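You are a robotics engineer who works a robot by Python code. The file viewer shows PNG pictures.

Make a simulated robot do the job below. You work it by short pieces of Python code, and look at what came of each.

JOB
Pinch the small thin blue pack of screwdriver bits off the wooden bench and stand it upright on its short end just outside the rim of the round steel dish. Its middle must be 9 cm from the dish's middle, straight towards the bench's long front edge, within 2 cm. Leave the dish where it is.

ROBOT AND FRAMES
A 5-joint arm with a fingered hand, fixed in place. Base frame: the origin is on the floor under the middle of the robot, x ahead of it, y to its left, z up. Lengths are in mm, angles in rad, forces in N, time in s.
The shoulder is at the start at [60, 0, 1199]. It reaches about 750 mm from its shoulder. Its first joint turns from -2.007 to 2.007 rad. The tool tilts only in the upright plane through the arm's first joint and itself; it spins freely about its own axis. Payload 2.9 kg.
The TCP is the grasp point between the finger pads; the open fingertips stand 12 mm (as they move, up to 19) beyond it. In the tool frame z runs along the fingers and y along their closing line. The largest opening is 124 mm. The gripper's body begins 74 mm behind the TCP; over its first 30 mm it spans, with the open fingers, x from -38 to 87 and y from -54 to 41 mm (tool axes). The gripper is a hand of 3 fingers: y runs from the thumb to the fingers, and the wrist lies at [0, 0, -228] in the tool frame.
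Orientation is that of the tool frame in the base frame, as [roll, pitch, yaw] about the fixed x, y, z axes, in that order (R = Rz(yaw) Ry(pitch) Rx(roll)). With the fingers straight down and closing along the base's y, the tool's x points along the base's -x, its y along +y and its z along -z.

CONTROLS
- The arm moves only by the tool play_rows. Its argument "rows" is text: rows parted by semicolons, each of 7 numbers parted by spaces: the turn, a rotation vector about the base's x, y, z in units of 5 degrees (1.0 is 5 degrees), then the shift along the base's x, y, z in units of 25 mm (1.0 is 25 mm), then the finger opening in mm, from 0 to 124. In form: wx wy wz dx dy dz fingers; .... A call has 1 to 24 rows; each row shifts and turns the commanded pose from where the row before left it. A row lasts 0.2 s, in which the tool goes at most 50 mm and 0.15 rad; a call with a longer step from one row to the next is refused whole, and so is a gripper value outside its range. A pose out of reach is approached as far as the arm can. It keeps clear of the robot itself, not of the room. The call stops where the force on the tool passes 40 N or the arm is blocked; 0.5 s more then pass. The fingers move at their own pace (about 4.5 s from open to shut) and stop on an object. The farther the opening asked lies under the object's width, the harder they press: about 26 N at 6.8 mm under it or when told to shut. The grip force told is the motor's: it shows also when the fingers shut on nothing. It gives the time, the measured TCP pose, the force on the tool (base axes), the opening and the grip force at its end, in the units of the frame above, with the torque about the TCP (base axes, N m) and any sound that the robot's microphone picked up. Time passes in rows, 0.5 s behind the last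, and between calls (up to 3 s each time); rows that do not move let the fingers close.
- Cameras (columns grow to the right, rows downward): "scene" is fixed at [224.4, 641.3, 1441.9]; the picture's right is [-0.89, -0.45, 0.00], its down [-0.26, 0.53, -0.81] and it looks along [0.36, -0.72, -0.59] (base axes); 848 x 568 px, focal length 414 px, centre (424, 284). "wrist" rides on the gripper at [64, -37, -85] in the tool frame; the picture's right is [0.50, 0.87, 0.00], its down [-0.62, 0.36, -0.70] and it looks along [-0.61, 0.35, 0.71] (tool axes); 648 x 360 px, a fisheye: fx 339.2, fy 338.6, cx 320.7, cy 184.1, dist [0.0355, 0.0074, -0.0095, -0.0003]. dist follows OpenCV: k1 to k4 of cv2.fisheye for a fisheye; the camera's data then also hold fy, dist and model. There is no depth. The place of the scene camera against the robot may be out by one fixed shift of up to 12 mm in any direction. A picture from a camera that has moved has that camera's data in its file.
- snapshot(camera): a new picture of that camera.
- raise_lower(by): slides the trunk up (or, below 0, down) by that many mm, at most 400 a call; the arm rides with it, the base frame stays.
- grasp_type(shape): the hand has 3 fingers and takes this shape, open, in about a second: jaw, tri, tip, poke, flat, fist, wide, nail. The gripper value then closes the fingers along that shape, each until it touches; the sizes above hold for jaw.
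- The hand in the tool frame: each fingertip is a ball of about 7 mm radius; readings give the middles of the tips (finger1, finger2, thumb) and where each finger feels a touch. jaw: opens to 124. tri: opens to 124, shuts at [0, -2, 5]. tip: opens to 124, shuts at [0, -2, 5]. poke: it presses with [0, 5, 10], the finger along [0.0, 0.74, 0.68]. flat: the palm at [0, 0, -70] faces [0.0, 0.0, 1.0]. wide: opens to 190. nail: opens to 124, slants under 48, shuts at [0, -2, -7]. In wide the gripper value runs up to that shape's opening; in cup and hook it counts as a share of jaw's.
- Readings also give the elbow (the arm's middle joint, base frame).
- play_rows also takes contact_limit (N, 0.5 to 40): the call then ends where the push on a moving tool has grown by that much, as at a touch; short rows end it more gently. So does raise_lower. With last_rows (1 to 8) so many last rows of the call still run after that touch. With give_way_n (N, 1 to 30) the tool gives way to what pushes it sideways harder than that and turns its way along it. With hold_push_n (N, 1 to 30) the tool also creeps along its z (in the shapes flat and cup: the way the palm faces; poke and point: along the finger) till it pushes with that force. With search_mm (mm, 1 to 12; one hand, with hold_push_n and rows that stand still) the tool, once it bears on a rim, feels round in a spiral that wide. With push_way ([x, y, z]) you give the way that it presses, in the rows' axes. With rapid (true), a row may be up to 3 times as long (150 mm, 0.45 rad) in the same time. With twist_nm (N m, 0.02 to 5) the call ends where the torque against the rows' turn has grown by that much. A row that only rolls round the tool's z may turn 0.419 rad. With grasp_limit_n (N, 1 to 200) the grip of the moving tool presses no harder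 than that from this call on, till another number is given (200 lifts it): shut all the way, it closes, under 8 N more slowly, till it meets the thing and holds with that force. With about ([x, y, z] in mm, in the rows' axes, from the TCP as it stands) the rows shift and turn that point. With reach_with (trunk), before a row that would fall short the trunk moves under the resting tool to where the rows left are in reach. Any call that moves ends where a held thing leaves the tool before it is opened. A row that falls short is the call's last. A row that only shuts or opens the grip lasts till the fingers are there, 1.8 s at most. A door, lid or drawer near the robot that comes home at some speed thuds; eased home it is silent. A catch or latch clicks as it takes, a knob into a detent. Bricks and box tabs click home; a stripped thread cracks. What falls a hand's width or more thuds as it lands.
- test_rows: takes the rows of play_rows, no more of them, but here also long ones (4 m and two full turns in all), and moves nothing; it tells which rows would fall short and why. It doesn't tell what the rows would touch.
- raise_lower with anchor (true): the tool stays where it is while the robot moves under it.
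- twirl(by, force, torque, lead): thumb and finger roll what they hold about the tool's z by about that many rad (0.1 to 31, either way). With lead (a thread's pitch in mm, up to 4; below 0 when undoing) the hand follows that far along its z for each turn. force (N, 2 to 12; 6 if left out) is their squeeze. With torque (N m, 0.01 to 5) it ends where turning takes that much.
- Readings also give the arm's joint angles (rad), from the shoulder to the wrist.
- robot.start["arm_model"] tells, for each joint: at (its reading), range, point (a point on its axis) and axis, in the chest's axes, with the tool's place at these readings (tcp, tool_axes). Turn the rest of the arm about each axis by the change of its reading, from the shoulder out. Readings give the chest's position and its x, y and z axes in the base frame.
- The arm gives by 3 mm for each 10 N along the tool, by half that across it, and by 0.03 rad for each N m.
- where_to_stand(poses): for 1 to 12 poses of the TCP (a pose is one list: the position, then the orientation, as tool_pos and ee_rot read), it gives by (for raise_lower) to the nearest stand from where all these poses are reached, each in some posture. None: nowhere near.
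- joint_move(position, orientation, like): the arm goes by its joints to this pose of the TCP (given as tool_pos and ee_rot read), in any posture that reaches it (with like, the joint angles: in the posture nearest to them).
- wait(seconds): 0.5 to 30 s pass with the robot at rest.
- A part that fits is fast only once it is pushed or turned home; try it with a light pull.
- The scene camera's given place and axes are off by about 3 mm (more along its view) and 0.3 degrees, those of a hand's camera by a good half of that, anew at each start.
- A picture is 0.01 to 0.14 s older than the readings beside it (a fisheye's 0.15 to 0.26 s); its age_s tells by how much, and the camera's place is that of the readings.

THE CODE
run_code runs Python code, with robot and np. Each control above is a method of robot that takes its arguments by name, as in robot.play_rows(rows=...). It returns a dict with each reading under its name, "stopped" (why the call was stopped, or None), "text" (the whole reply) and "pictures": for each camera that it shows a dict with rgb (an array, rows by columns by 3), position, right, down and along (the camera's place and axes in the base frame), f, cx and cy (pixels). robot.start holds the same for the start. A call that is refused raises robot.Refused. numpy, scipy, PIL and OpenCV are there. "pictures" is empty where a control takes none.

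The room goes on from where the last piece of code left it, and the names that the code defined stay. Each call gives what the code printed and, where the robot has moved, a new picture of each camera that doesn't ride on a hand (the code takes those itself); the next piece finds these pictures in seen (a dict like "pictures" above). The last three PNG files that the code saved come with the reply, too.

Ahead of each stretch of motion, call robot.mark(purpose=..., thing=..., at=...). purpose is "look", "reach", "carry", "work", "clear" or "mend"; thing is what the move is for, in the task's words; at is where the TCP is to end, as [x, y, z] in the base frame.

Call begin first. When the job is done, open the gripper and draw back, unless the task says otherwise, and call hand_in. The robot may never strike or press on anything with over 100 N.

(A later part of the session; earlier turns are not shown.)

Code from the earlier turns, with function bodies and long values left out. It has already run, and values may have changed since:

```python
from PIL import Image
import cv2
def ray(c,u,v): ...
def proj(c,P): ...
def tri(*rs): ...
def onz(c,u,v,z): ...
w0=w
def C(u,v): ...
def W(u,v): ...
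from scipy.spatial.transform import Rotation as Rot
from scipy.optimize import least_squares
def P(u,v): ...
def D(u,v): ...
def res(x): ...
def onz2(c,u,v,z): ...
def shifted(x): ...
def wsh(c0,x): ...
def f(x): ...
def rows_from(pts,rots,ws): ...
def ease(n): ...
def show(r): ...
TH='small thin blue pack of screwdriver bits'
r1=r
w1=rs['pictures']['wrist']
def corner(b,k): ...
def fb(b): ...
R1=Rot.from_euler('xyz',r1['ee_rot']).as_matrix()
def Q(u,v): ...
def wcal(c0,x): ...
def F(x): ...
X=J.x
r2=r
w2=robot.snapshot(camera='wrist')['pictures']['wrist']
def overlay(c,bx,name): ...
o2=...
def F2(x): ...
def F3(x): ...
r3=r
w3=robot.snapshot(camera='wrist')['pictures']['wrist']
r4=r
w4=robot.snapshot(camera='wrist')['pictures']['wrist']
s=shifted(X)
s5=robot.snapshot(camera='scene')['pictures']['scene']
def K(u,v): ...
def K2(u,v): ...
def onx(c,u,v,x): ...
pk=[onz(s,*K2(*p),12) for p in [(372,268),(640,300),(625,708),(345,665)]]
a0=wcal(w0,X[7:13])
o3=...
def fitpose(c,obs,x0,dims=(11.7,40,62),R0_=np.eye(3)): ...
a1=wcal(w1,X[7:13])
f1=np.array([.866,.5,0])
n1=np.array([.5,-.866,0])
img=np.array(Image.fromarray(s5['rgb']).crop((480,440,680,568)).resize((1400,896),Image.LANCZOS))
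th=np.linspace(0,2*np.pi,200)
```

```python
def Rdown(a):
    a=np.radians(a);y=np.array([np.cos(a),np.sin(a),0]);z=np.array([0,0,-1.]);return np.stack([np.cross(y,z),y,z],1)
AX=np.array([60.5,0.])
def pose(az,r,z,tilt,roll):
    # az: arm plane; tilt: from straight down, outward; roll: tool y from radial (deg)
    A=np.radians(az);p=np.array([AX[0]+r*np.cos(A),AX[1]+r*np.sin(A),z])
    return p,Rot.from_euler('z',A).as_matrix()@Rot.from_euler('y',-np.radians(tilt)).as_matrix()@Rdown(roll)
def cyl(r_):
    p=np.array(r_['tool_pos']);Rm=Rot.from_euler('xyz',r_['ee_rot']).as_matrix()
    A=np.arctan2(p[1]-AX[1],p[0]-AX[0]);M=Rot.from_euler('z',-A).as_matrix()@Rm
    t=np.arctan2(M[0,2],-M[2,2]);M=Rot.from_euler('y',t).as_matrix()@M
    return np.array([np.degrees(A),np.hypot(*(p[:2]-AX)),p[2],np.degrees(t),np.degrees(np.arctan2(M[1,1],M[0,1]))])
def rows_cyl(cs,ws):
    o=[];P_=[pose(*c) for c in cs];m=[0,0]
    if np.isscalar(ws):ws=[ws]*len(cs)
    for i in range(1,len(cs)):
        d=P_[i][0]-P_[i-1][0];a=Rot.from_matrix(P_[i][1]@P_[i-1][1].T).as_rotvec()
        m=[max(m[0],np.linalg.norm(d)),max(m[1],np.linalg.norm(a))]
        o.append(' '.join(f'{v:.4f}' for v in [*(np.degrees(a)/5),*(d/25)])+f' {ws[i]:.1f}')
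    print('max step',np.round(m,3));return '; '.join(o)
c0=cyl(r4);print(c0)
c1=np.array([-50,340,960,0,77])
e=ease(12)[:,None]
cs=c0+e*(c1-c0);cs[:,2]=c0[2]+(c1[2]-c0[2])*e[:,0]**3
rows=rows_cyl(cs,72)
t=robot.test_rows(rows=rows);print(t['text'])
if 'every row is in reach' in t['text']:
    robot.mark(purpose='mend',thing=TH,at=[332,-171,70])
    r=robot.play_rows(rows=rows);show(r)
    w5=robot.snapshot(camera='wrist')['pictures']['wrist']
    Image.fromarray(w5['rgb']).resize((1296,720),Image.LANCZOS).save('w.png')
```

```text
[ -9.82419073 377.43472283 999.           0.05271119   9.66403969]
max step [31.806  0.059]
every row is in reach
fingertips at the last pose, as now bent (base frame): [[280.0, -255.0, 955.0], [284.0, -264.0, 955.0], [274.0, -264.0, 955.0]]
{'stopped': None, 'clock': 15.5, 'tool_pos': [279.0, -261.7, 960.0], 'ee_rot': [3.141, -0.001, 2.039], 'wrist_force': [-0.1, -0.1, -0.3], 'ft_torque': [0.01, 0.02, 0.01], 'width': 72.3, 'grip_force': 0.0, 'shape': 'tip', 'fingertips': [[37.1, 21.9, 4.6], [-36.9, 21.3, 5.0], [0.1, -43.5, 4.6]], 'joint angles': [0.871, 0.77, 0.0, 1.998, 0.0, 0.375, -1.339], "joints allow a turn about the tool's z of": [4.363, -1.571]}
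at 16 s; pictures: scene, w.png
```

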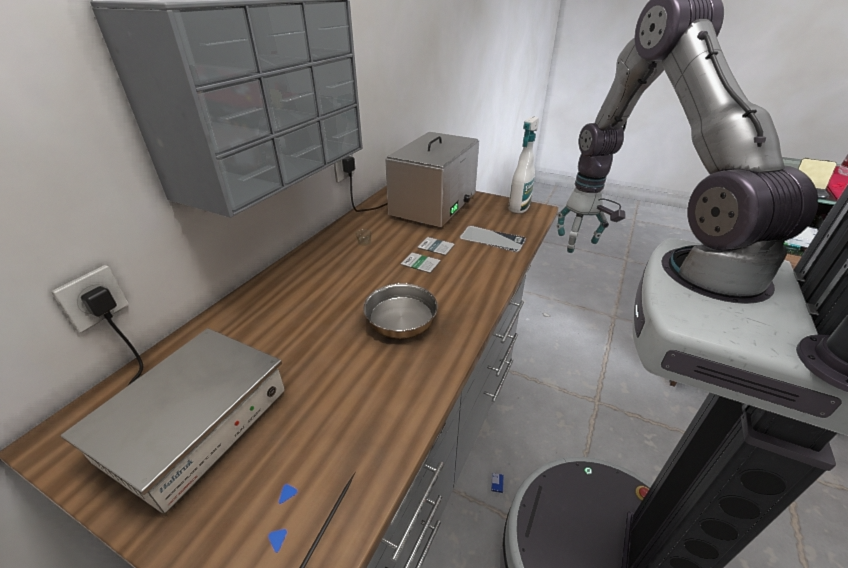

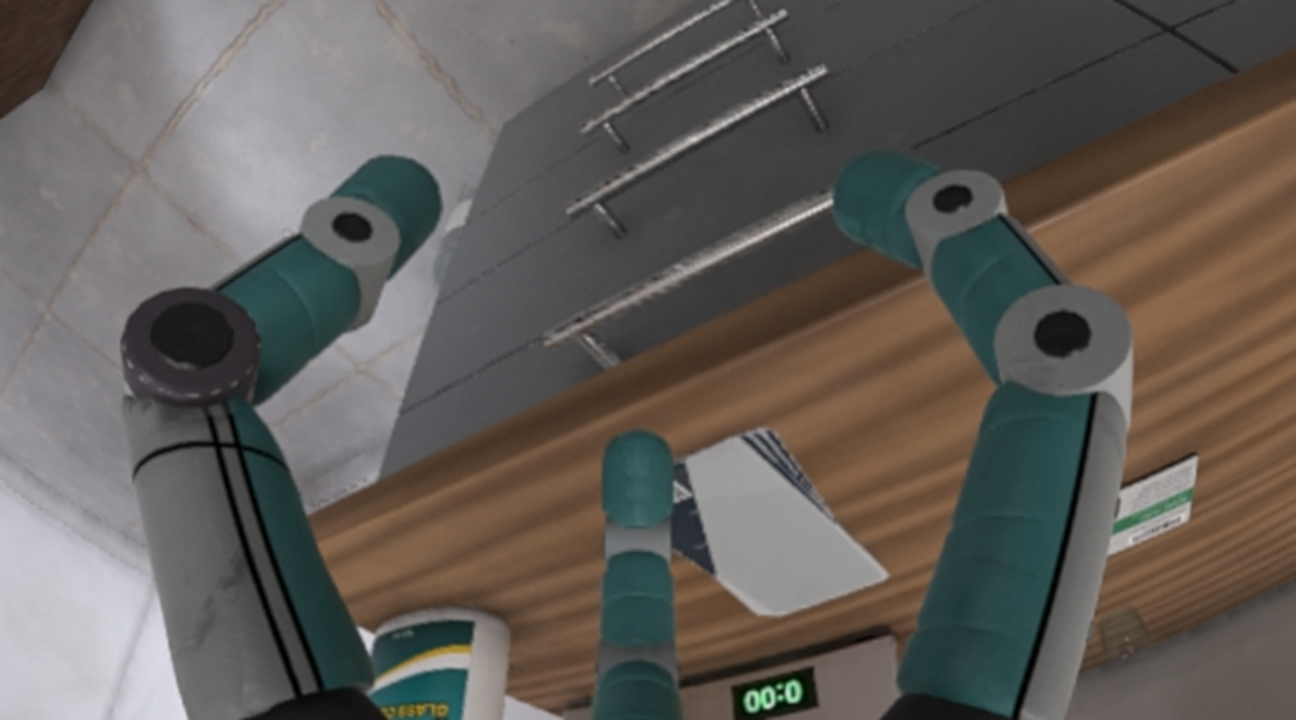

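```python
a5=wcal(w5,X[7:13])
print('handle',tri(ray(s,*K(369,184)),ray(a5,*W(828,70))),tri(ray(s,*K(428,65)),ray(a5,*W(568,211))))
print('edge',[onz(a5,*W(*p),870) for p in [(400,540),(900,285),(1290,105)]])
r=robot.raise_lower(by=-400);show(r)
if not r['stopped']:
    r=robot.raise_lower(by=-320);show(r)
r6=r
w6=robot.snapshot(camera='wrist')['pictures']['wrist']
Image.fromarray(w6['rgb']).resize((1296,720),Image.LANCZOS).save('w.png')
```

```text
handle (array([ 397.9, -199.4,  638.7]), [2.0, 2.0]) (array([ 397.1, -398. ,  636.3]), [0.6, 0.6])
edge [array([ 397.9, -487.2,  870. ]), array([ 378.5, -220.6,  870. ]), array([380.7, -57.9, 870. ])]
{'stopped': None, 'clock': 21.0, 'tool_pos': [278.9, -261.0, 560.8], 'ee_rot': [3.141, -0.001, 2.037], 'wrist_force': [0.5, -0.2, -0.5], 'ft_torque': [-0.02, 0.0, 0.01], 'width': 72.3, 'grip_force': 0.0, 'shape': 'tip', 'fingertips': [[37.1, 21.9, 4.6], [-36.9, 21.3, 5.0], [0.1, -43.5, 4.6]], 'joint angles': [0.871, 0.77, 0.0, 1.998, 0.0, 0.375, -1.339]}
{'stopped': None, 'clock': 25.5, 'tool_pos': [279.9, -260.7, 241.5], 'ee_rot': [3.141, -0.001, 2.037], 'wrist_force': [0.2, 0.3, -0.5], 'ft_torque': [0.02, -0.01, 0.0], 'width': 72.3, 'grip_force': 0.0, 'shape': 'tip', 'fingertips': [[37.1, 21.9, 4.6], [-36.9, 21.3, 5.0], [0.1, -43.5, 4.6]], 'joint angles': [0.871, 0.77, 0.0, 1.997, 0.0, 0.377, -1.339]}
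at 25 s; pictures: scene, w.png
```

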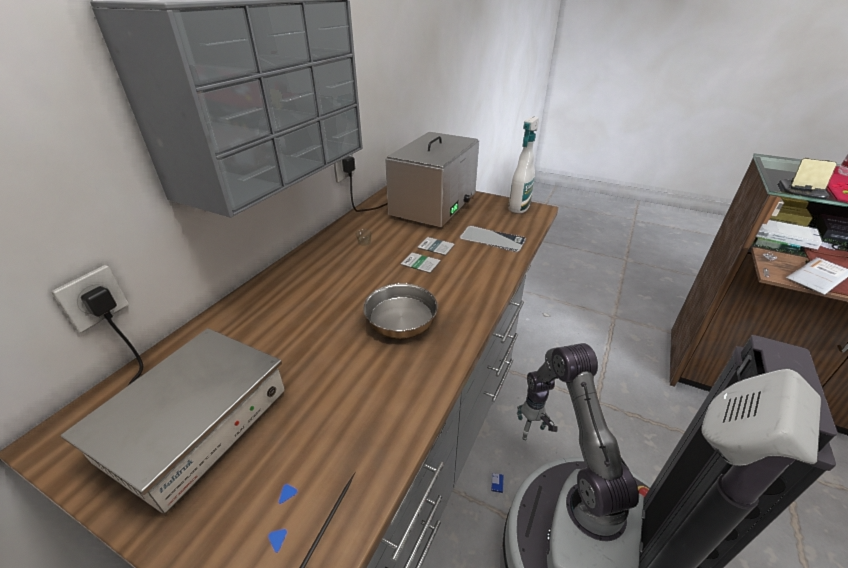

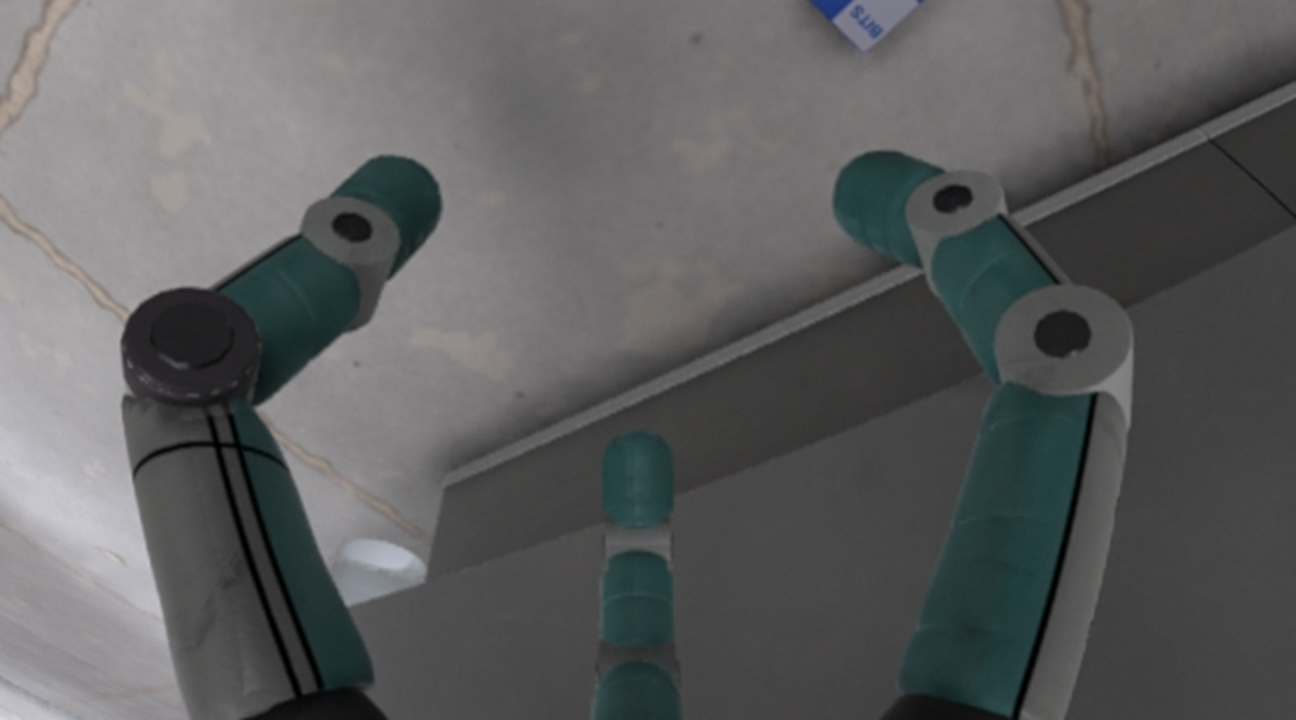

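```python
a6=wcal(w6,X[7:13]);print([onz(a6,*W(*p),12) for p in [(865,52),(812,1),(922,1)]])
def to_cyl(x,y,z,a):
    az=np.degrees(np.arctan2(y-AX[1],x-AX[0]));return np.array([az,np.hypot(x-AX[0],y-AX[1]),z,0,a-az])
c0=np.array([-50,340,241,0,77.]);print(cyl(r6))
c1=to_cyl(329,-158,55,45.7);print(c1)
e=ease(12)[:,None]
cs=c0+e*(c1-c0)
rows=rows_cyl(cs,72)
t=robot.test_rows(rows=rows+'; 0 0 0 0 0 -1.7 72');print(t['text'])
if 'every row is in reach' in t['text']:
    robot.mark(purpose='mend',thing=TH,at=[329,-158,55])
    r=robot.play_rows(rows=rows);show(r);r7=r;print(r['elbow'])
    w7=robot.snapshot(camera='wrist')['pictures']['wrist']
    Image.fromarray(w7['rgb']).resize((1296,720),Image.LANCZOS).save('w.png')
```

```text
[array([ 357.9, -185.1,   12. ]), array([ 322.9, -196.6,   12. ]), array([ 347.4, -149.3,   12. ])]
[-49.91669339 340.73574805 241.5         -0.04788938  76.62819441]
[-30.47486965 311.53852089  55.           0.          76.17486965]
max step [27.093  0.04 ]
every row is in reach
fingertips at the last pose, as now bent (base frame): [[318.0, -117.0, 6.0], [371.0, -170.0, 6.0], [299.0, -190.0, 6.0]]
{'stopped': None, 'clock': 28.5, 'tool_pos': [328.2, -159.5, 52.6], 'ee_rot': [-3.139, -0.002, 2.372], 'wrist_force': [0.0, 0.2, -0.4], 'ft_torque': [0.0, -0.01, -0.02], 'width': 72.3, 'grip_force': 0.1, 'shape': 'tip', 'fingertips': [[37.1, 21.9, 4.6], [-36.9, 21.3, 5.0], [0.1, -43.5, 4.6]], 'joint angles': [0.534, 1.356, 0.0, 1.848, 0.0, -0.059, -1.335], "joints allow a turn about the tool's z of": [4.189, -1.571]}
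[311.0, -151.7, 508.2]
at 28 s; pictures: scene, w.png
```

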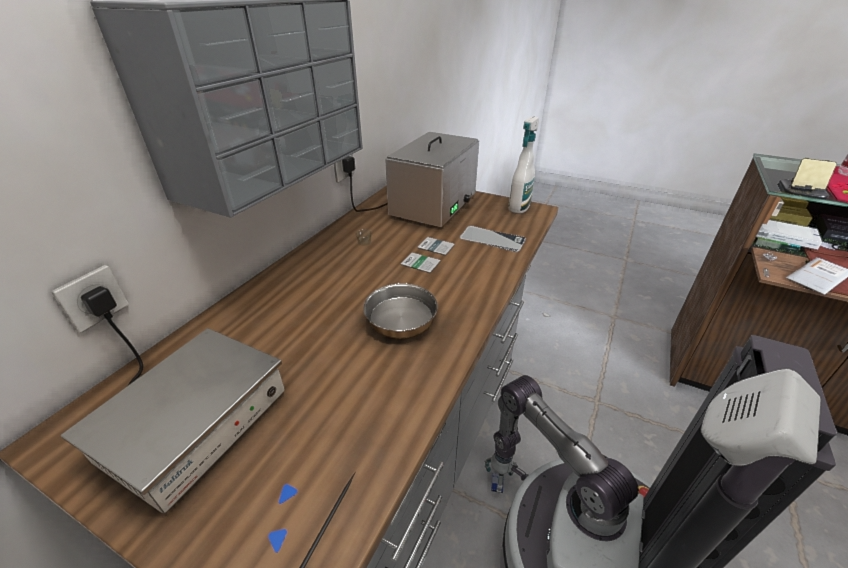

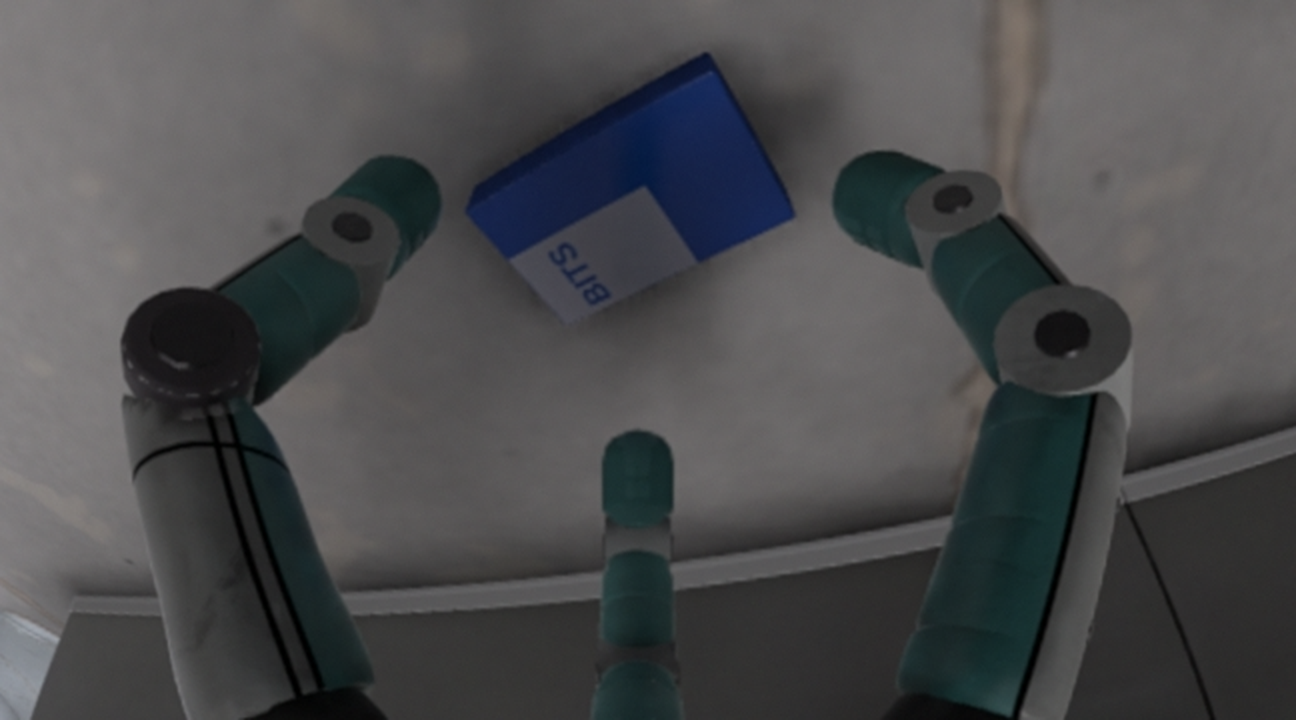

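```python
Image.fromarray(np.clip(w7['rgb']*1.8,0,255).astype('uint8')).crop((220,15,410,175)).resize((1140,960),Image.BICUBIC).save('w.png')
for nm,a7 in(('cal',wcal(w7,X[7:13])),('raw',w7)):
    q=[onz(a7,*W(*p),12) for p in [(570,326),(466,210),(716,66),(796,216)]]
    print(nm,q,[np.linalg.norm(q[i]-q[i-1]).round(1) for i in range(4)],np.mean(q,0))
    d=q[2]+q[3]-q[0]-q[1];print(np.degrees(np.arctan2(d[1],d[0])),[onz(a7,*W(*p),0) for p in [(475,186),(708,52)]])
```

```text
cal [array([ 359.2, -183.9,   12. ]), array([ 321.2, -195.8,   12. ]), array([ 303.1, -136.8,   12. ]), array([ 340.7, -125.9,   12. ])] [np.float64(60.9), np.float64(39.8), np.float64(61.7), np.float64(39.1)] [ 331.05 -160.6    12.  ]
107.37075333053433 [array([ 321.6, -196.3,    0. ]), array([ 304. , -137.5,    0. ])]
raw [array([ 358.4, -184.8,   12. ]), array([ 320.2, -196.9,   12. ]), array([ 301.8, -137.6,   12. ]), array([ 339.6, -126.5,   12. ])] [np.float64(61.3), np.float64(40.1), np.float64(62.1), np.float64(39.4)] [ 330.   -161.45   12.  ]
107.55354482633982 [array([ 320.7, -197.5,    0. ]), array([ 302.7, -138.4,    0. ])]
at 28 s; pictures: w.png
```

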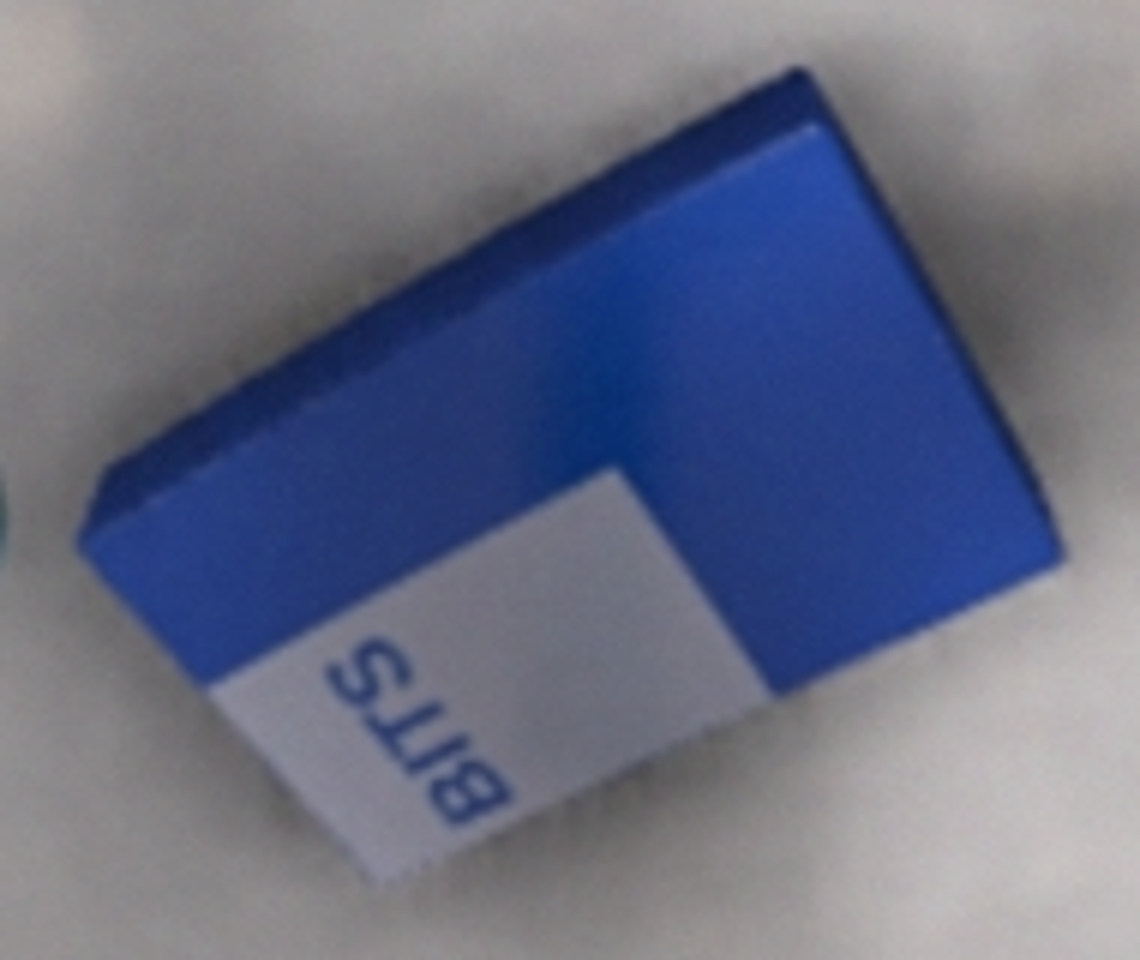

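```python
a7=wcal(w7,X[7:13])
print('plinth foot',[onz(a7,*W(*p),0) for p in [(400,590),(800,541),(1122,480)]],[onz(a6,*W(*p),0) for p in [(600,403),(1200,128)]])
for x in (420,430,440,450,460):
    print(x,'w6',[onx(a6,*W(*p),x) for p in [(427,581),(800,447),(1290,222)]],'s',onx(s,*K(300,450),x))
print('posts',[tri(ray(a5,*W(*p)),ray(s,440+(q[0]+.5)/5-.5,280+(q[1]+.5)/5-.5)) for p,q in[((823,128),(268,270)),((622,235),(352,112)),((783,60),(240,435))]])
print('top of w7 picture on x=430',[onx(a7,*W(u,719),430) for u in(450,800,1200)])
c0=to_cyl(329,-158,55,45.7)
u=np.array([np.cos(np.radians(-72.6)),np.sin(np.radians(-72.6))]);g=np.array([330.7,-160.9])+7.3*u;print(g)
c1=to_cyl(*g,20,-132.6);print(c1)
e=ease(12)[:,None]
t=robot.test_rows(rows=rows_cyl(c0+e*(c1-c0),72));print(t['text'])
```

```text
plinth foot [array([ 501.6, -318.1,    0. ]), array([ 498.4, -135.4,    0. ]), array([503.2,   7.5,   0. ])] [array([ 497.1, -439.3,    0. ]), array([501.5,   1.6,   0. ])]
420 w6 [array([ 420. , -488.8,  162.9]), array([ 420. , -280.8,  163.6]), array([420. , -68.8, 163.2])] s [ 420.  -173.9  246.9]
430 w6 [array([ 430. , -502.2,  154.8]), array([ 430. , -283.7,  155.6]), array([430. , -61.1, 155.2])] s [ 430.  -214.8  187.1]
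440 w6 [array([ 440. , -515.5,  146.8]), array([ 440. , -286.7,  147.5]), array([440. , -53.5, 147.1])] s [ 440.  -255.6  127.4]
450 w6 [array([ 450. , -528.8,  138.7]), array([ 450. , -289.6,  139.5]), array([450. , -45.9, 139.1])] s [ 450.  -296.5   67.6]
460 w6 [array([ 460. , -542.1,  130.6]), array([ 460. , -292.6,  131.5]), array([460. , -38.3, 131. ])] s [ 460.  -337.4    7.8]
posts [(array([ 432.6, -219.4,  636.5]), [3.2, 3.2]), (array([ 431.6, -376.5,  638.5]), [2.5, 2.5]), (array([ 434.9, -221.6,  495.7]), [1.2, 1.2])]
top of w7 picture on x=430 [array([ 430. , -239.7,   85.1]), array([ 430. , -143.3,   91.3]), array([430. , -42.8, 115.5])]
[ 332.88299778 -167.8659544 ]
[ -31.64496606  319.95542835   20.            0.         -100.95503394]
max step [4.529 0.385]
every row is in reach
fingertips at the last pose, as now bent (base frame): [[346.0, -210.0, 14.0], [292.0, -159.0, 14.0], [362.0, -137.0, 14.0]]
at 28 s; pictures: scene
```

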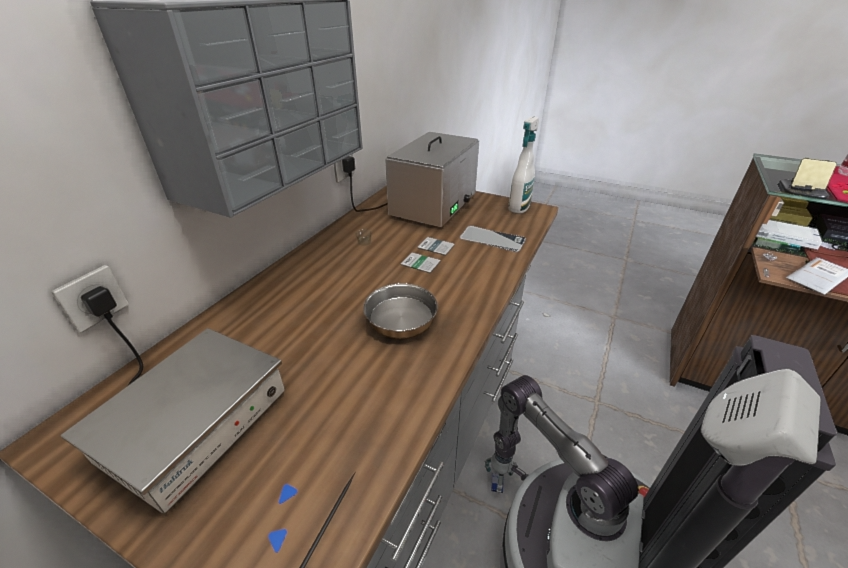

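```python
c0=to_cyl(328.4,-159.2,53,45.8)
c1=to_cyl(*g,33,-132.6)
v=np.array([.45,.85]+[1]*20+[.85,.45]);e=np.r_[0,np.cumsum(v)/v.sum()][:,None]
robot.mark(purpose='mend',thing=TH,at=[float(g[0]),float(g[1]),12])
r=robot.play_rows(rows=rows_cyl(c0+e*(c1-c0),66));show(r);r8=r
w8=robot.snapshot(camera='wrist')['pictures']['wrist']
Image.fromarray(np.clip(w8['rgb']*1.4,0,255).astype('uint8')).resize((1296,720),Image.LANCZOS).save('w.png')
```

```text
max step [0.985 0.138]
{'stopped': None, 'clock': 33.7, 'tool_pos': [334.0, -167.1, 33.2], 'ee_rot': [3.14, 0.005, -0.741], 'wrist_force': [1.1, -0.1, 0.5], 'ft_torque': [-0.01, -0.01, 0.0], 'width': 65.6, 'grip_force': 0.0, 'shape': 'tip', 'fingertips': [[33.3, 19.8, 5.4], [-35.2, 20.0, 5.8], [0.4, -39.3, 5.1]], 'joint angles': [0.548, 1.424, 0.0, 1.745, 0.0, -0.024, 1.765], "joints allow a turn about the tool's z of": [1.222, -4.712]}
at 34 s; pictures: scene, w.png
```

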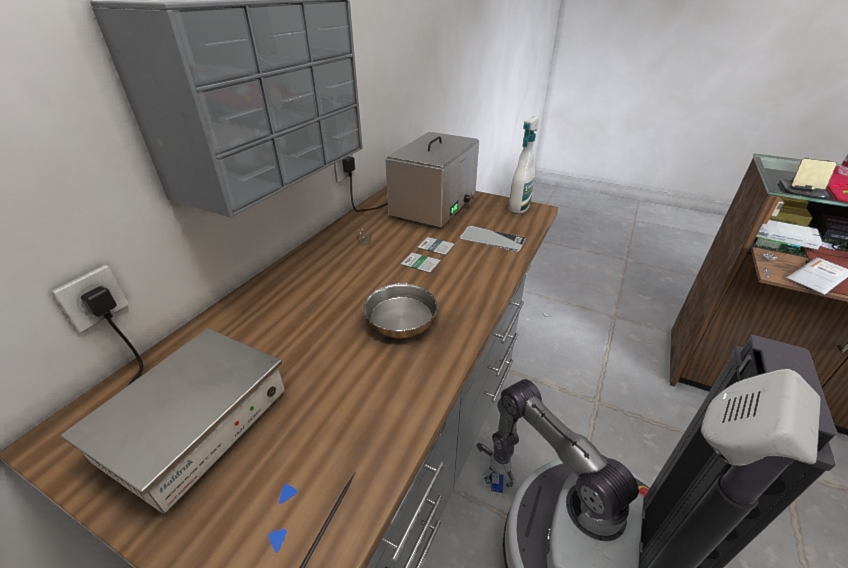

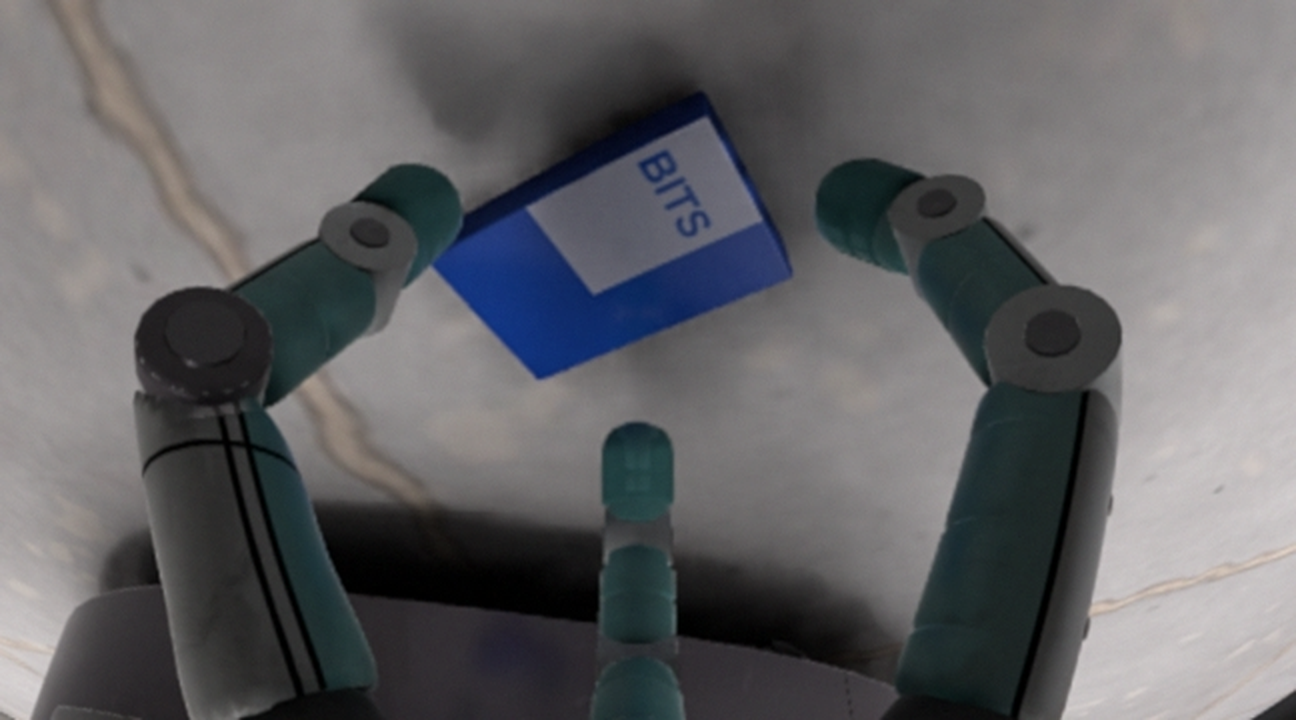

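```python
# corners: A label top-left, B top-right, Cc bottom-right, Dd bottom-left
p7={'A':(570,326),'B':(466,210),'C':(712,72),'D':(796,216),'L1':(646,185),'L2':(509,259),'L3':(699,262)}
p8={'A':(708,115),'B':(793,273),'C':(539,380),'L1':(595,295),'L2':(764,222),'L3':(526,207)}
for nm,f_ in(('cal',lambda c:wcal(c,X[7:13])),('raw',lambda c:c)):
    T={k:tri(ray(f_(w7),*W(*p7[k])),ray(f_(w8),*W(*p8[k]))) for k in p8};print(nm,T)
    A_,B_,C_=[T[k][0] for k in 'ABC'];print(np.linalg.norm(A_-B_),np.linalg.norm(C_-B_),(A_+C_)/2,np.degrees(np.arctan2(*(B_-C_)[1::-1])))
    zt=np.mean([T[k][0][2] for k in T])
    A_,B_,C_=[onz(f_(w8),*W(*p8[k]),zt) for k in 'ABC'];print(' w8 only',zt,np.linalg.norm(A_-B_),np.linalg.norm(C_-B_),(A_+C_)/2,np.degrees(np.arctan2(*(B_-C_)[1::-1])))
print(w7['position']-r7['tool_pos'],w8['position']-r8['tool_pos'])
```

```text
cal {'A': (array([ 358.2, -184.3,   13.1]), [0.7, 0.7]), 'B': (array([ 321.1, -195.9,   12.1]), [0.2, 0.2]), 'C': (array([ 303.9, -137.8,   12.8]), [0.1, 0.1]), 'L1': (array([ 324.9, -156.4,   13.1]), [0.3, 0.3]), 'L2': (array([ 335.3, -191.1,   13.5]), [0.5, 0.5]), 'L3': (array([ 347.4, -149.5,   12.7]), [0.3, 0.3])}
38.884058430158724 60.59653455437861 [ 331.05 -161.05   12.95] -73.50907020201414
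 w8 only 12.883333333333333 37.834375903402965 60.86115345604287 [ 330.9 -161.4   12.9] -72.99417126631941
raw {'A': (array([ 358.6, -184.5,   11.9]), [0.3, 0.3]), 'B': (array([ 320.8, -196.4,   11. ]), [0.8, 0.8]), 'C': (array([ 303.3, -137.5,   11.8]), [1.2, 1.2]), 'L1': (array([ 324.7, -156.3,   12.1]), [0.8, 0.8]), 'L2': (array([ 335.2, -191.5,   12.4]), [0.6, 0.6]), 'L3': (array([ 347.6, -149.2,   11.7]), [0.9, 0.9])}
39.63912208916843 61.44997965825538 [ 330.95 -161.     11.85] -73.45259145916728
 w8 only 11.816666666666668 38.400260415783684 61.99354805138998 [ 331.05 -160.25   11.8 ] -72.73419050498543
[-72.   18.6  87.2] [ 72.6 -16.4  86.4]
at 34 s; pictures: none, as the robot has not moved
```

```python
def rows_d(ds,wd):
    return '; '.join('0 0 0 '+' '.join(f'{v/25:.4f}' for v in d)+f' {wd}' for d in ds)
ds=[(-.4,-.4,-4.5)]*2+[(0,0,-4.5),(0,0,-3),(0,0,-2)]+[(0,0,-1)]*6
r=robot.play_rows(rows=rows_d(ds,60),contact_limit=2.0);show(r);r9=r
w9=robot.snapshot(camera='wrist')['pictures']['wrist']
Image.fromarray(np.clip(w9['rgb']*1.4,0,255).astype('uint8')).resize((1296,720),Image.LANCZOS).save('w.png')
```

```text
{'stopped': "stopped in row 9: the force on the tool changed by as much as was asked; the commanded pose now lies on the row's line, as far along as the tool got", 'clock': 35.9, 'tool_pos': [333.8, -168.6, 12.2], 'ee_rot': [3.14, 0.003, -0.74], 'wrist_force': [1.0, -0.3, 1.0], 'ft_torque': [-0.02, -0.03, 0.0], 'width': 60.5, 'grip_force': 0.0, 'shape': 'tip', 'fingertips': [[32.4, 17.6, 4.5], [-32.2, 18.8, 5.0], [-0.5, -37.5, 4.1]], 'touch': [[32.5, 17.7, 11.9], None, None], 'joint angles': [0.552, 1.496, 0.0, 1.674, 0.0, -0.026, 1.759], "joints allow a turn about the tool's z of": [1.222, -4.712], 'stopped in row 9': "the force on the tool changed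 by as much as was asked; the commanded pose now lies on the row's line, as far along as the tool got"}
at 36 s; pictures: scene, w.png
```

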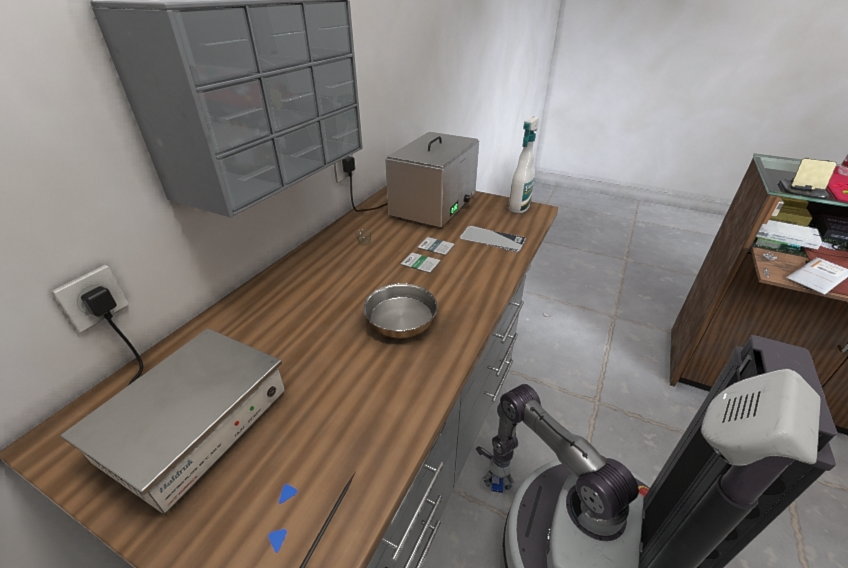

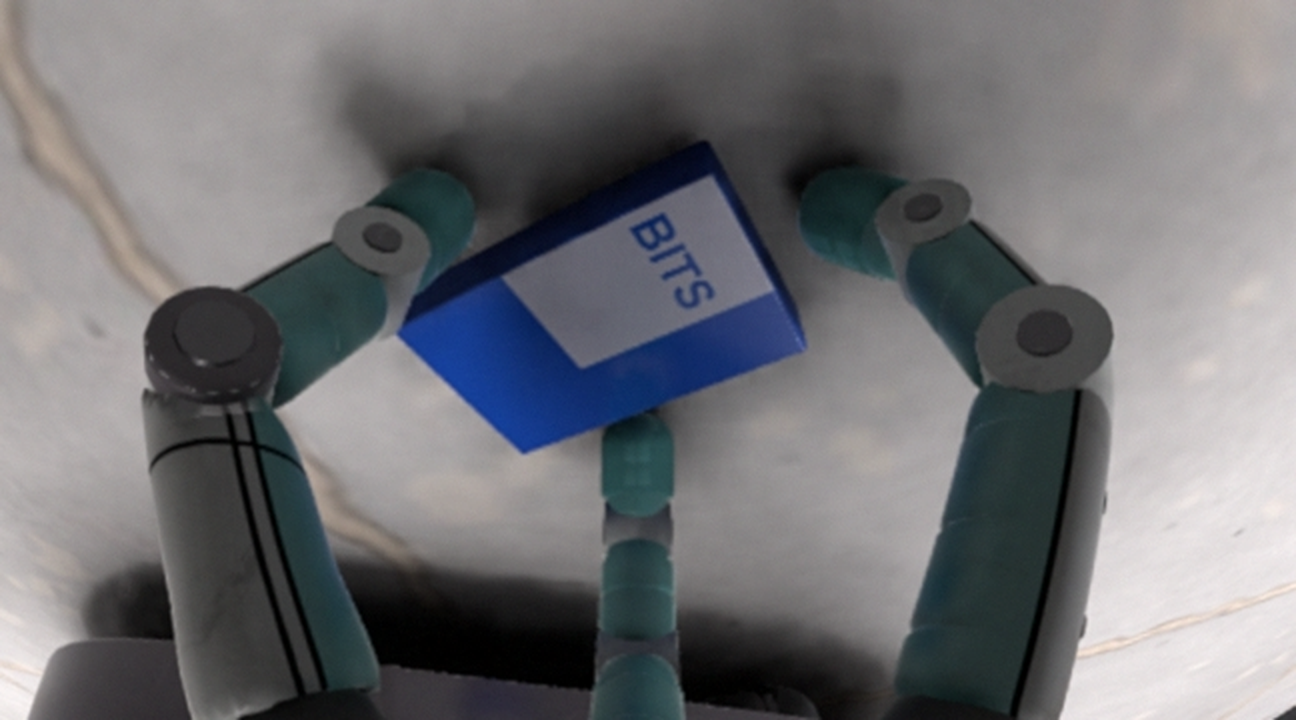

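```python
r=robot.play_rows(rows=rows_d([(0,0,0)]*2,41),grasp_limit_n=7);show(r);r10=r
w10=robot.snapshot(camera='wrist')['pictures']['wrist']
def savew(w_,name='w.png',g=1.4):Image.fromarray(np.clip(w_['rgb']*g,0,255).astype('uint8')).resize((1296,720),Image.LANCZOS).save(name)
savew(w10)
```

```text
{'stopped': None, 'clock': 37.7, 'tool_pos': [333.7, -168.5, 12.0], 'ee_rot': [3.14, 0.005, -0.74], 'wrist_force': [-0.5, 0.2, 1.2], 'mean force': [-0.18, -0.37, 0.94], 'ft_torque': [0.01, 0.04, 0.01], 'width': 44.6, 'grip_force': 6.6, 'shape': 'tip', 'fingertips': [[25.4, 13.9, 4.6], [-24.7, 13.9, 4.7], [0.2, -27.6, 5.1]], 'touch': [[21.2, 11.7, 4.1], [-23.3, 10.8, 5.8], [-2.4, -23.0, 5.6]], 'joint angles': [0.552, 1.496, 0.0, 1.672, 0.0, -0.023, 1.759], "joints allow a turn about the tool's z of": [1.222, -4.712]}
at 38 s; pictures: scene, w.png
```

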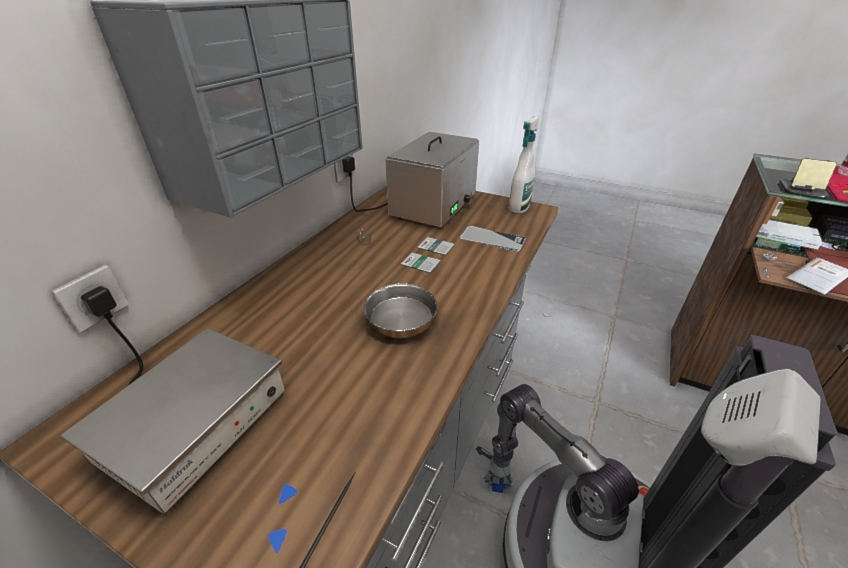

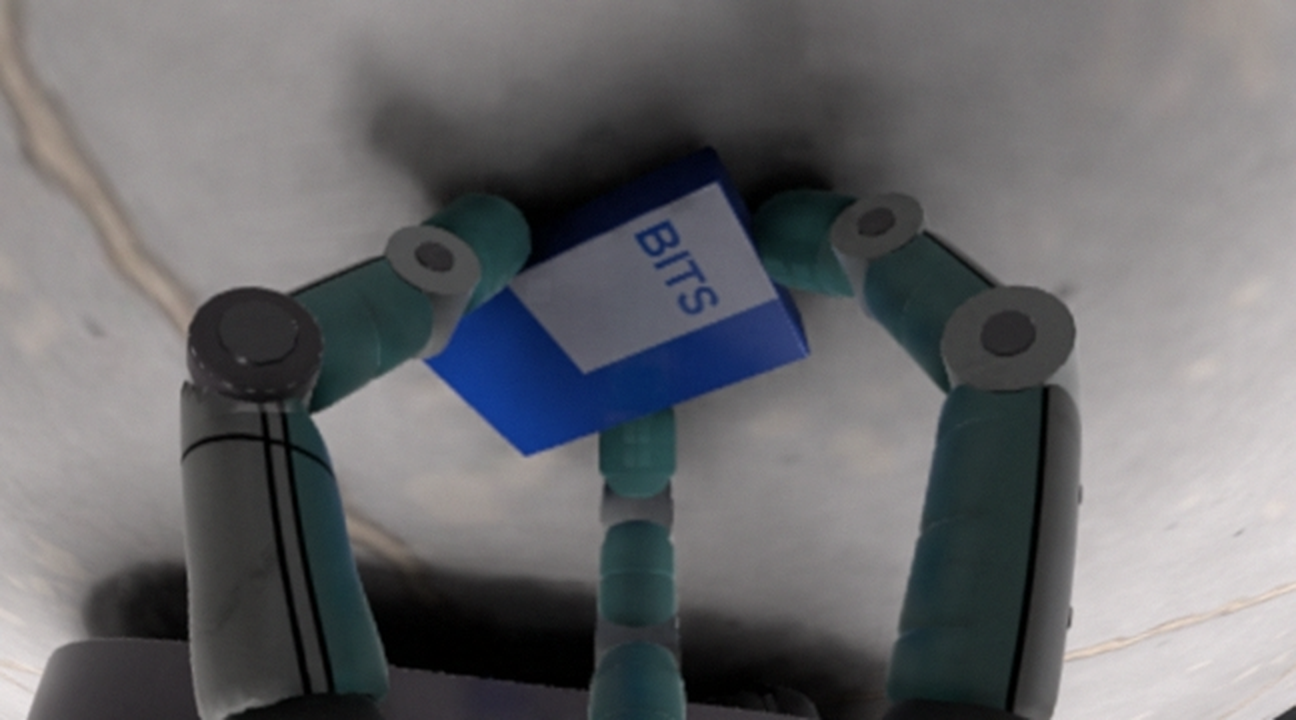

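```python
robot.mark(purpose='mend',thing=TH,at=[333.7,-168.5,28])
r=robot.play_rows(rows=rows_d([(0,0,3),(0,0,5),(0,0,5),(0,0,3)],41));show(r)
w11=robot.snapshot(camera='wrist')['pictures']['wrist']
r=robot.wait(seconds=2);show(r);r12=r
w12=robot.snapshot(camera='wrist')['pictures']['wrist']
def track(a,b):
    ga,gb=[cv2.cvtColor(np.ascontiguousarray(x['rgb']),cv2.COLOR_RGB2GRAY) for x in(a,b)]
    ga,gb=[cv2.resize(x,None,fx=4,fy=4,interpolation=cv2.INTER_CUBIC) for x in(ga,gb)]
    o=[]
    for u,v,h in[(678,268,45),(590,355,30)]:
        u*=2;v*=2;h*=2;m=cv2.matchTemplate(gb[v-h-80:v+h+80,u-h-80:u+h+80],ga[v-h:v+h,u-h:u+h],cv2.TM_CCOEFF_NORMED)
        _,mx,_,l=cv2.minMaxLoc(m);o.append(((l[0]-80)/4,(l[1]-80)/4,round(mx,2)))
    return o
print(track(w10,w11),track(w10,w12));savew(w12)
```

```text
{'stopped': None, 'clock': 39.0, 'tool_pos': [331.6, -169.2, 28.6], 'ee_rot': [3.14, 0.003, -0.74], 'wrist_force': [-1.1, -0.8, -0.8], 'ft_torque': [-0.01, 0.0, -0.01], 'width': 43.4, 'grip_force': 6.8, 'shape': 'tip', 'fingertips': [[25.4, 13.9, 4.6], [-24.7, 13.9, 4.7], [0.2, -27.6, 5.1]], 'touch': [[21.0, 12.3, 4.5], [-23.2, 11.2, 5.2], [-2.2, -23.8, 4.8]], 'joint angles': [0.553, 1.442, 0.0, 1.731, 0.0, -0.028, 1.756], "joints allow a turn about the tool's z of": [1.222, -4.712]}
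{'stopped': None, 'clock': 41.0, 'tool_pos': [331.6, -169.2, 28.5], 'ee_rot': [3.14, 0.005, -0.74], 'wrist_force': [0.4, 0.0, -0.7], 'mean force': [-0.12, -0.09, -0.39], 'ft_torque': [-0.02, 0.03, -0.01], 'width': 43.0, 'grip_force': 7.3, 'shape': 'tip', 'fingertips': [[25.0, 14.1, 5.9], [-24.7, 13.9, 4.7], [0.2, -27.6, 5.1]], 'touch': [[21.4, 12.2, 4.8], [-23.4, 11.1, 5.3], [-1.9, -23.7, 5.3]], 'joint angles': [0.553, 1.442, 0.0, 1.731, 0.0, -0.026, 1.756]}
[(-0.25, -0.5, 0.99), (0.0, -1.0, 0.99)] [(0.0, -1.5, 0.99), (0.25, -1.0, 1.0)]
at 41 s; pictures: scene, w.png
```

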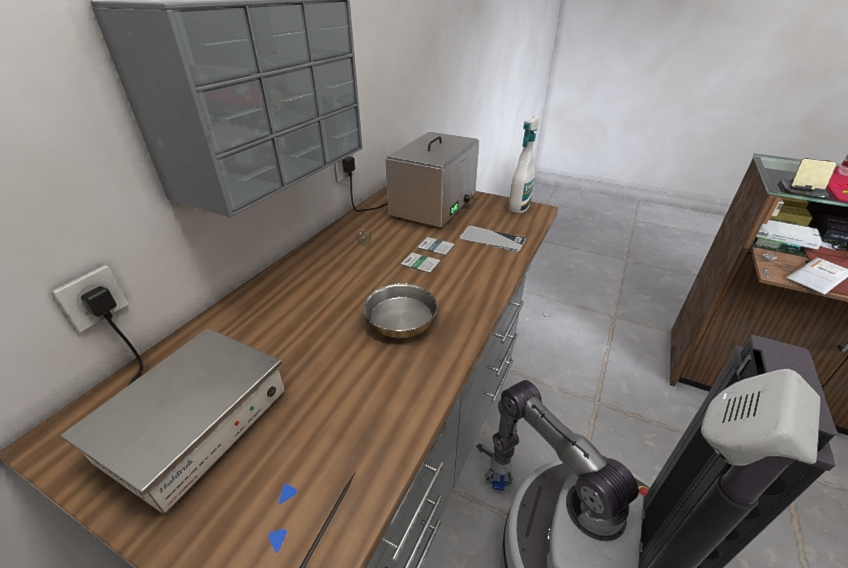

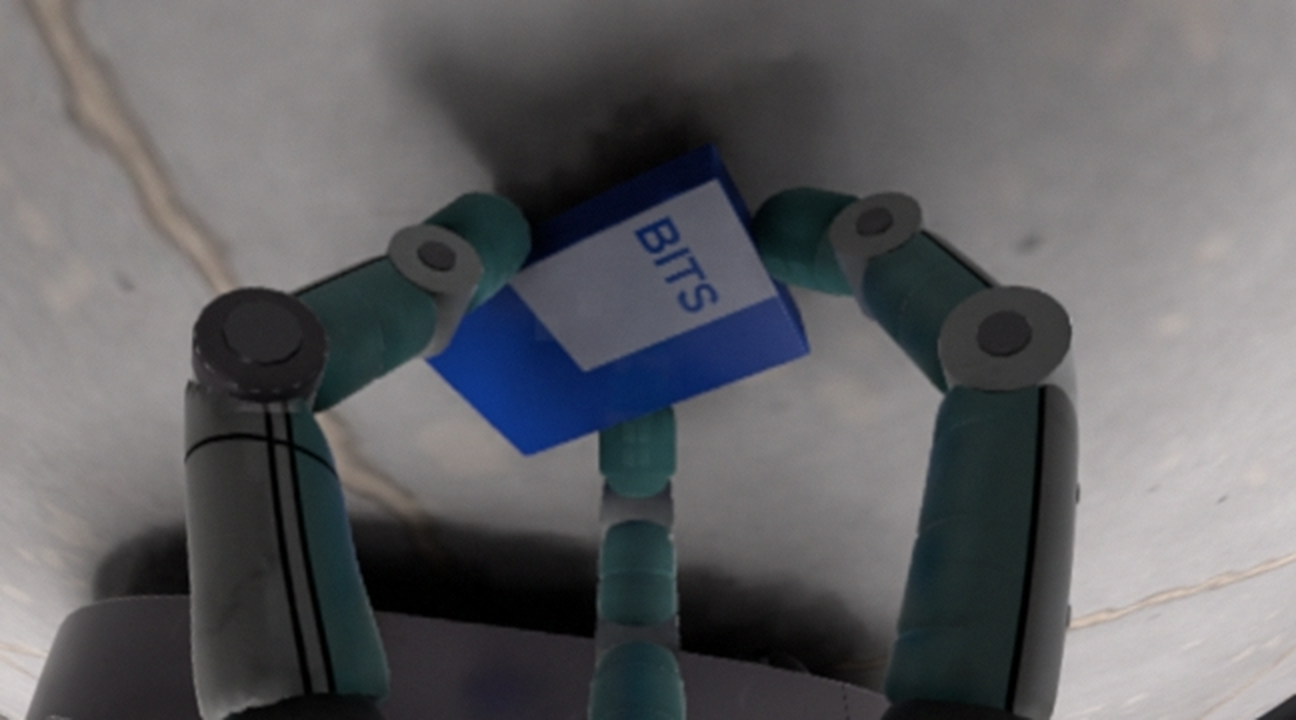

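```python
c0=to_cyl(332.3,-168.8,28.3,-132.6)
c1=np.array([-55,370,70,0,100.])
v=np.array([.45,.85]+[1]*20+[.85,.45]);e=np.r_[0,np.cumsum(v)/v.sum()][:,None]
cs=c0+e*(c1-c0);cs[:,2]=c0[2]+(c1[2]-c0[2])*ease(24)**2
rows=rows_cyl(cs,41);t=robot.test_rows(rows=rows);print(t['text'])
if 'every row is in reach' in t['text']:
    robot.mark(purpose='mend',thing=TH,at=[float(x) for x in pose(*c1)[0]])
    r=robot.play_rows(rows=rows);show(r);r13=r
    w13=robot.snapshot(camera='wrist')['pictures']['wrist'];print(track(w10,w13));savew(w13)
def plist(c):
    p,Rm=pose(*c);return [float(x) for x in [*p,*Rot.from_matrix(Rm).as_euler('xyz')]]
print(robot.where_to_stand(poses=[plist(c) for c in [(12,398,903,86,120),(12,398,980,86,120),(-55,398,980,86,120)]])['text'])
```

```text
max step [7.554 0.137]
every row is in reach
fingertips at the last pose, as now bent (base frame): [[266.0, -275.0, 66.0], [301.0, -310.0, 66.0], [255.0, -322.0, 66.0]]
{'stopped': None, 'clock': 46.3, 'tool_pos': [273.9, -302.9, 69.9], 'ee_rot': [-3.141, 0.002, 2.357], 'wrist_force': [-0.7, 0.3, 0.4], 'ft_torque': [-0.04, 0.02, 0.02], 'width': 42.8, 'grip_force': 6.9, 'shape': 'tip', 'fingertips': [[25.0, 14.1, 5.9], [-24.7, 13.9, 4.7], [0.2, -27.6, 5.1]], 'touch': [[21.1, 12.0, 4.9], [-22.6, 11.0, 5.6], [-1.9, -22.8, 5.3]], 'joint angles': [0.956, 1.34, 0.0, 1.602, 0.0, 0.199, -1.742], "joints allow a turn about the tool's z of": [4.712, -1.222]}
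[(0.5, -1.75, 0.95), (0.25, -1.25, 0.99)]
by: 200.0
at 46 s; pictures: scene, w.png
```

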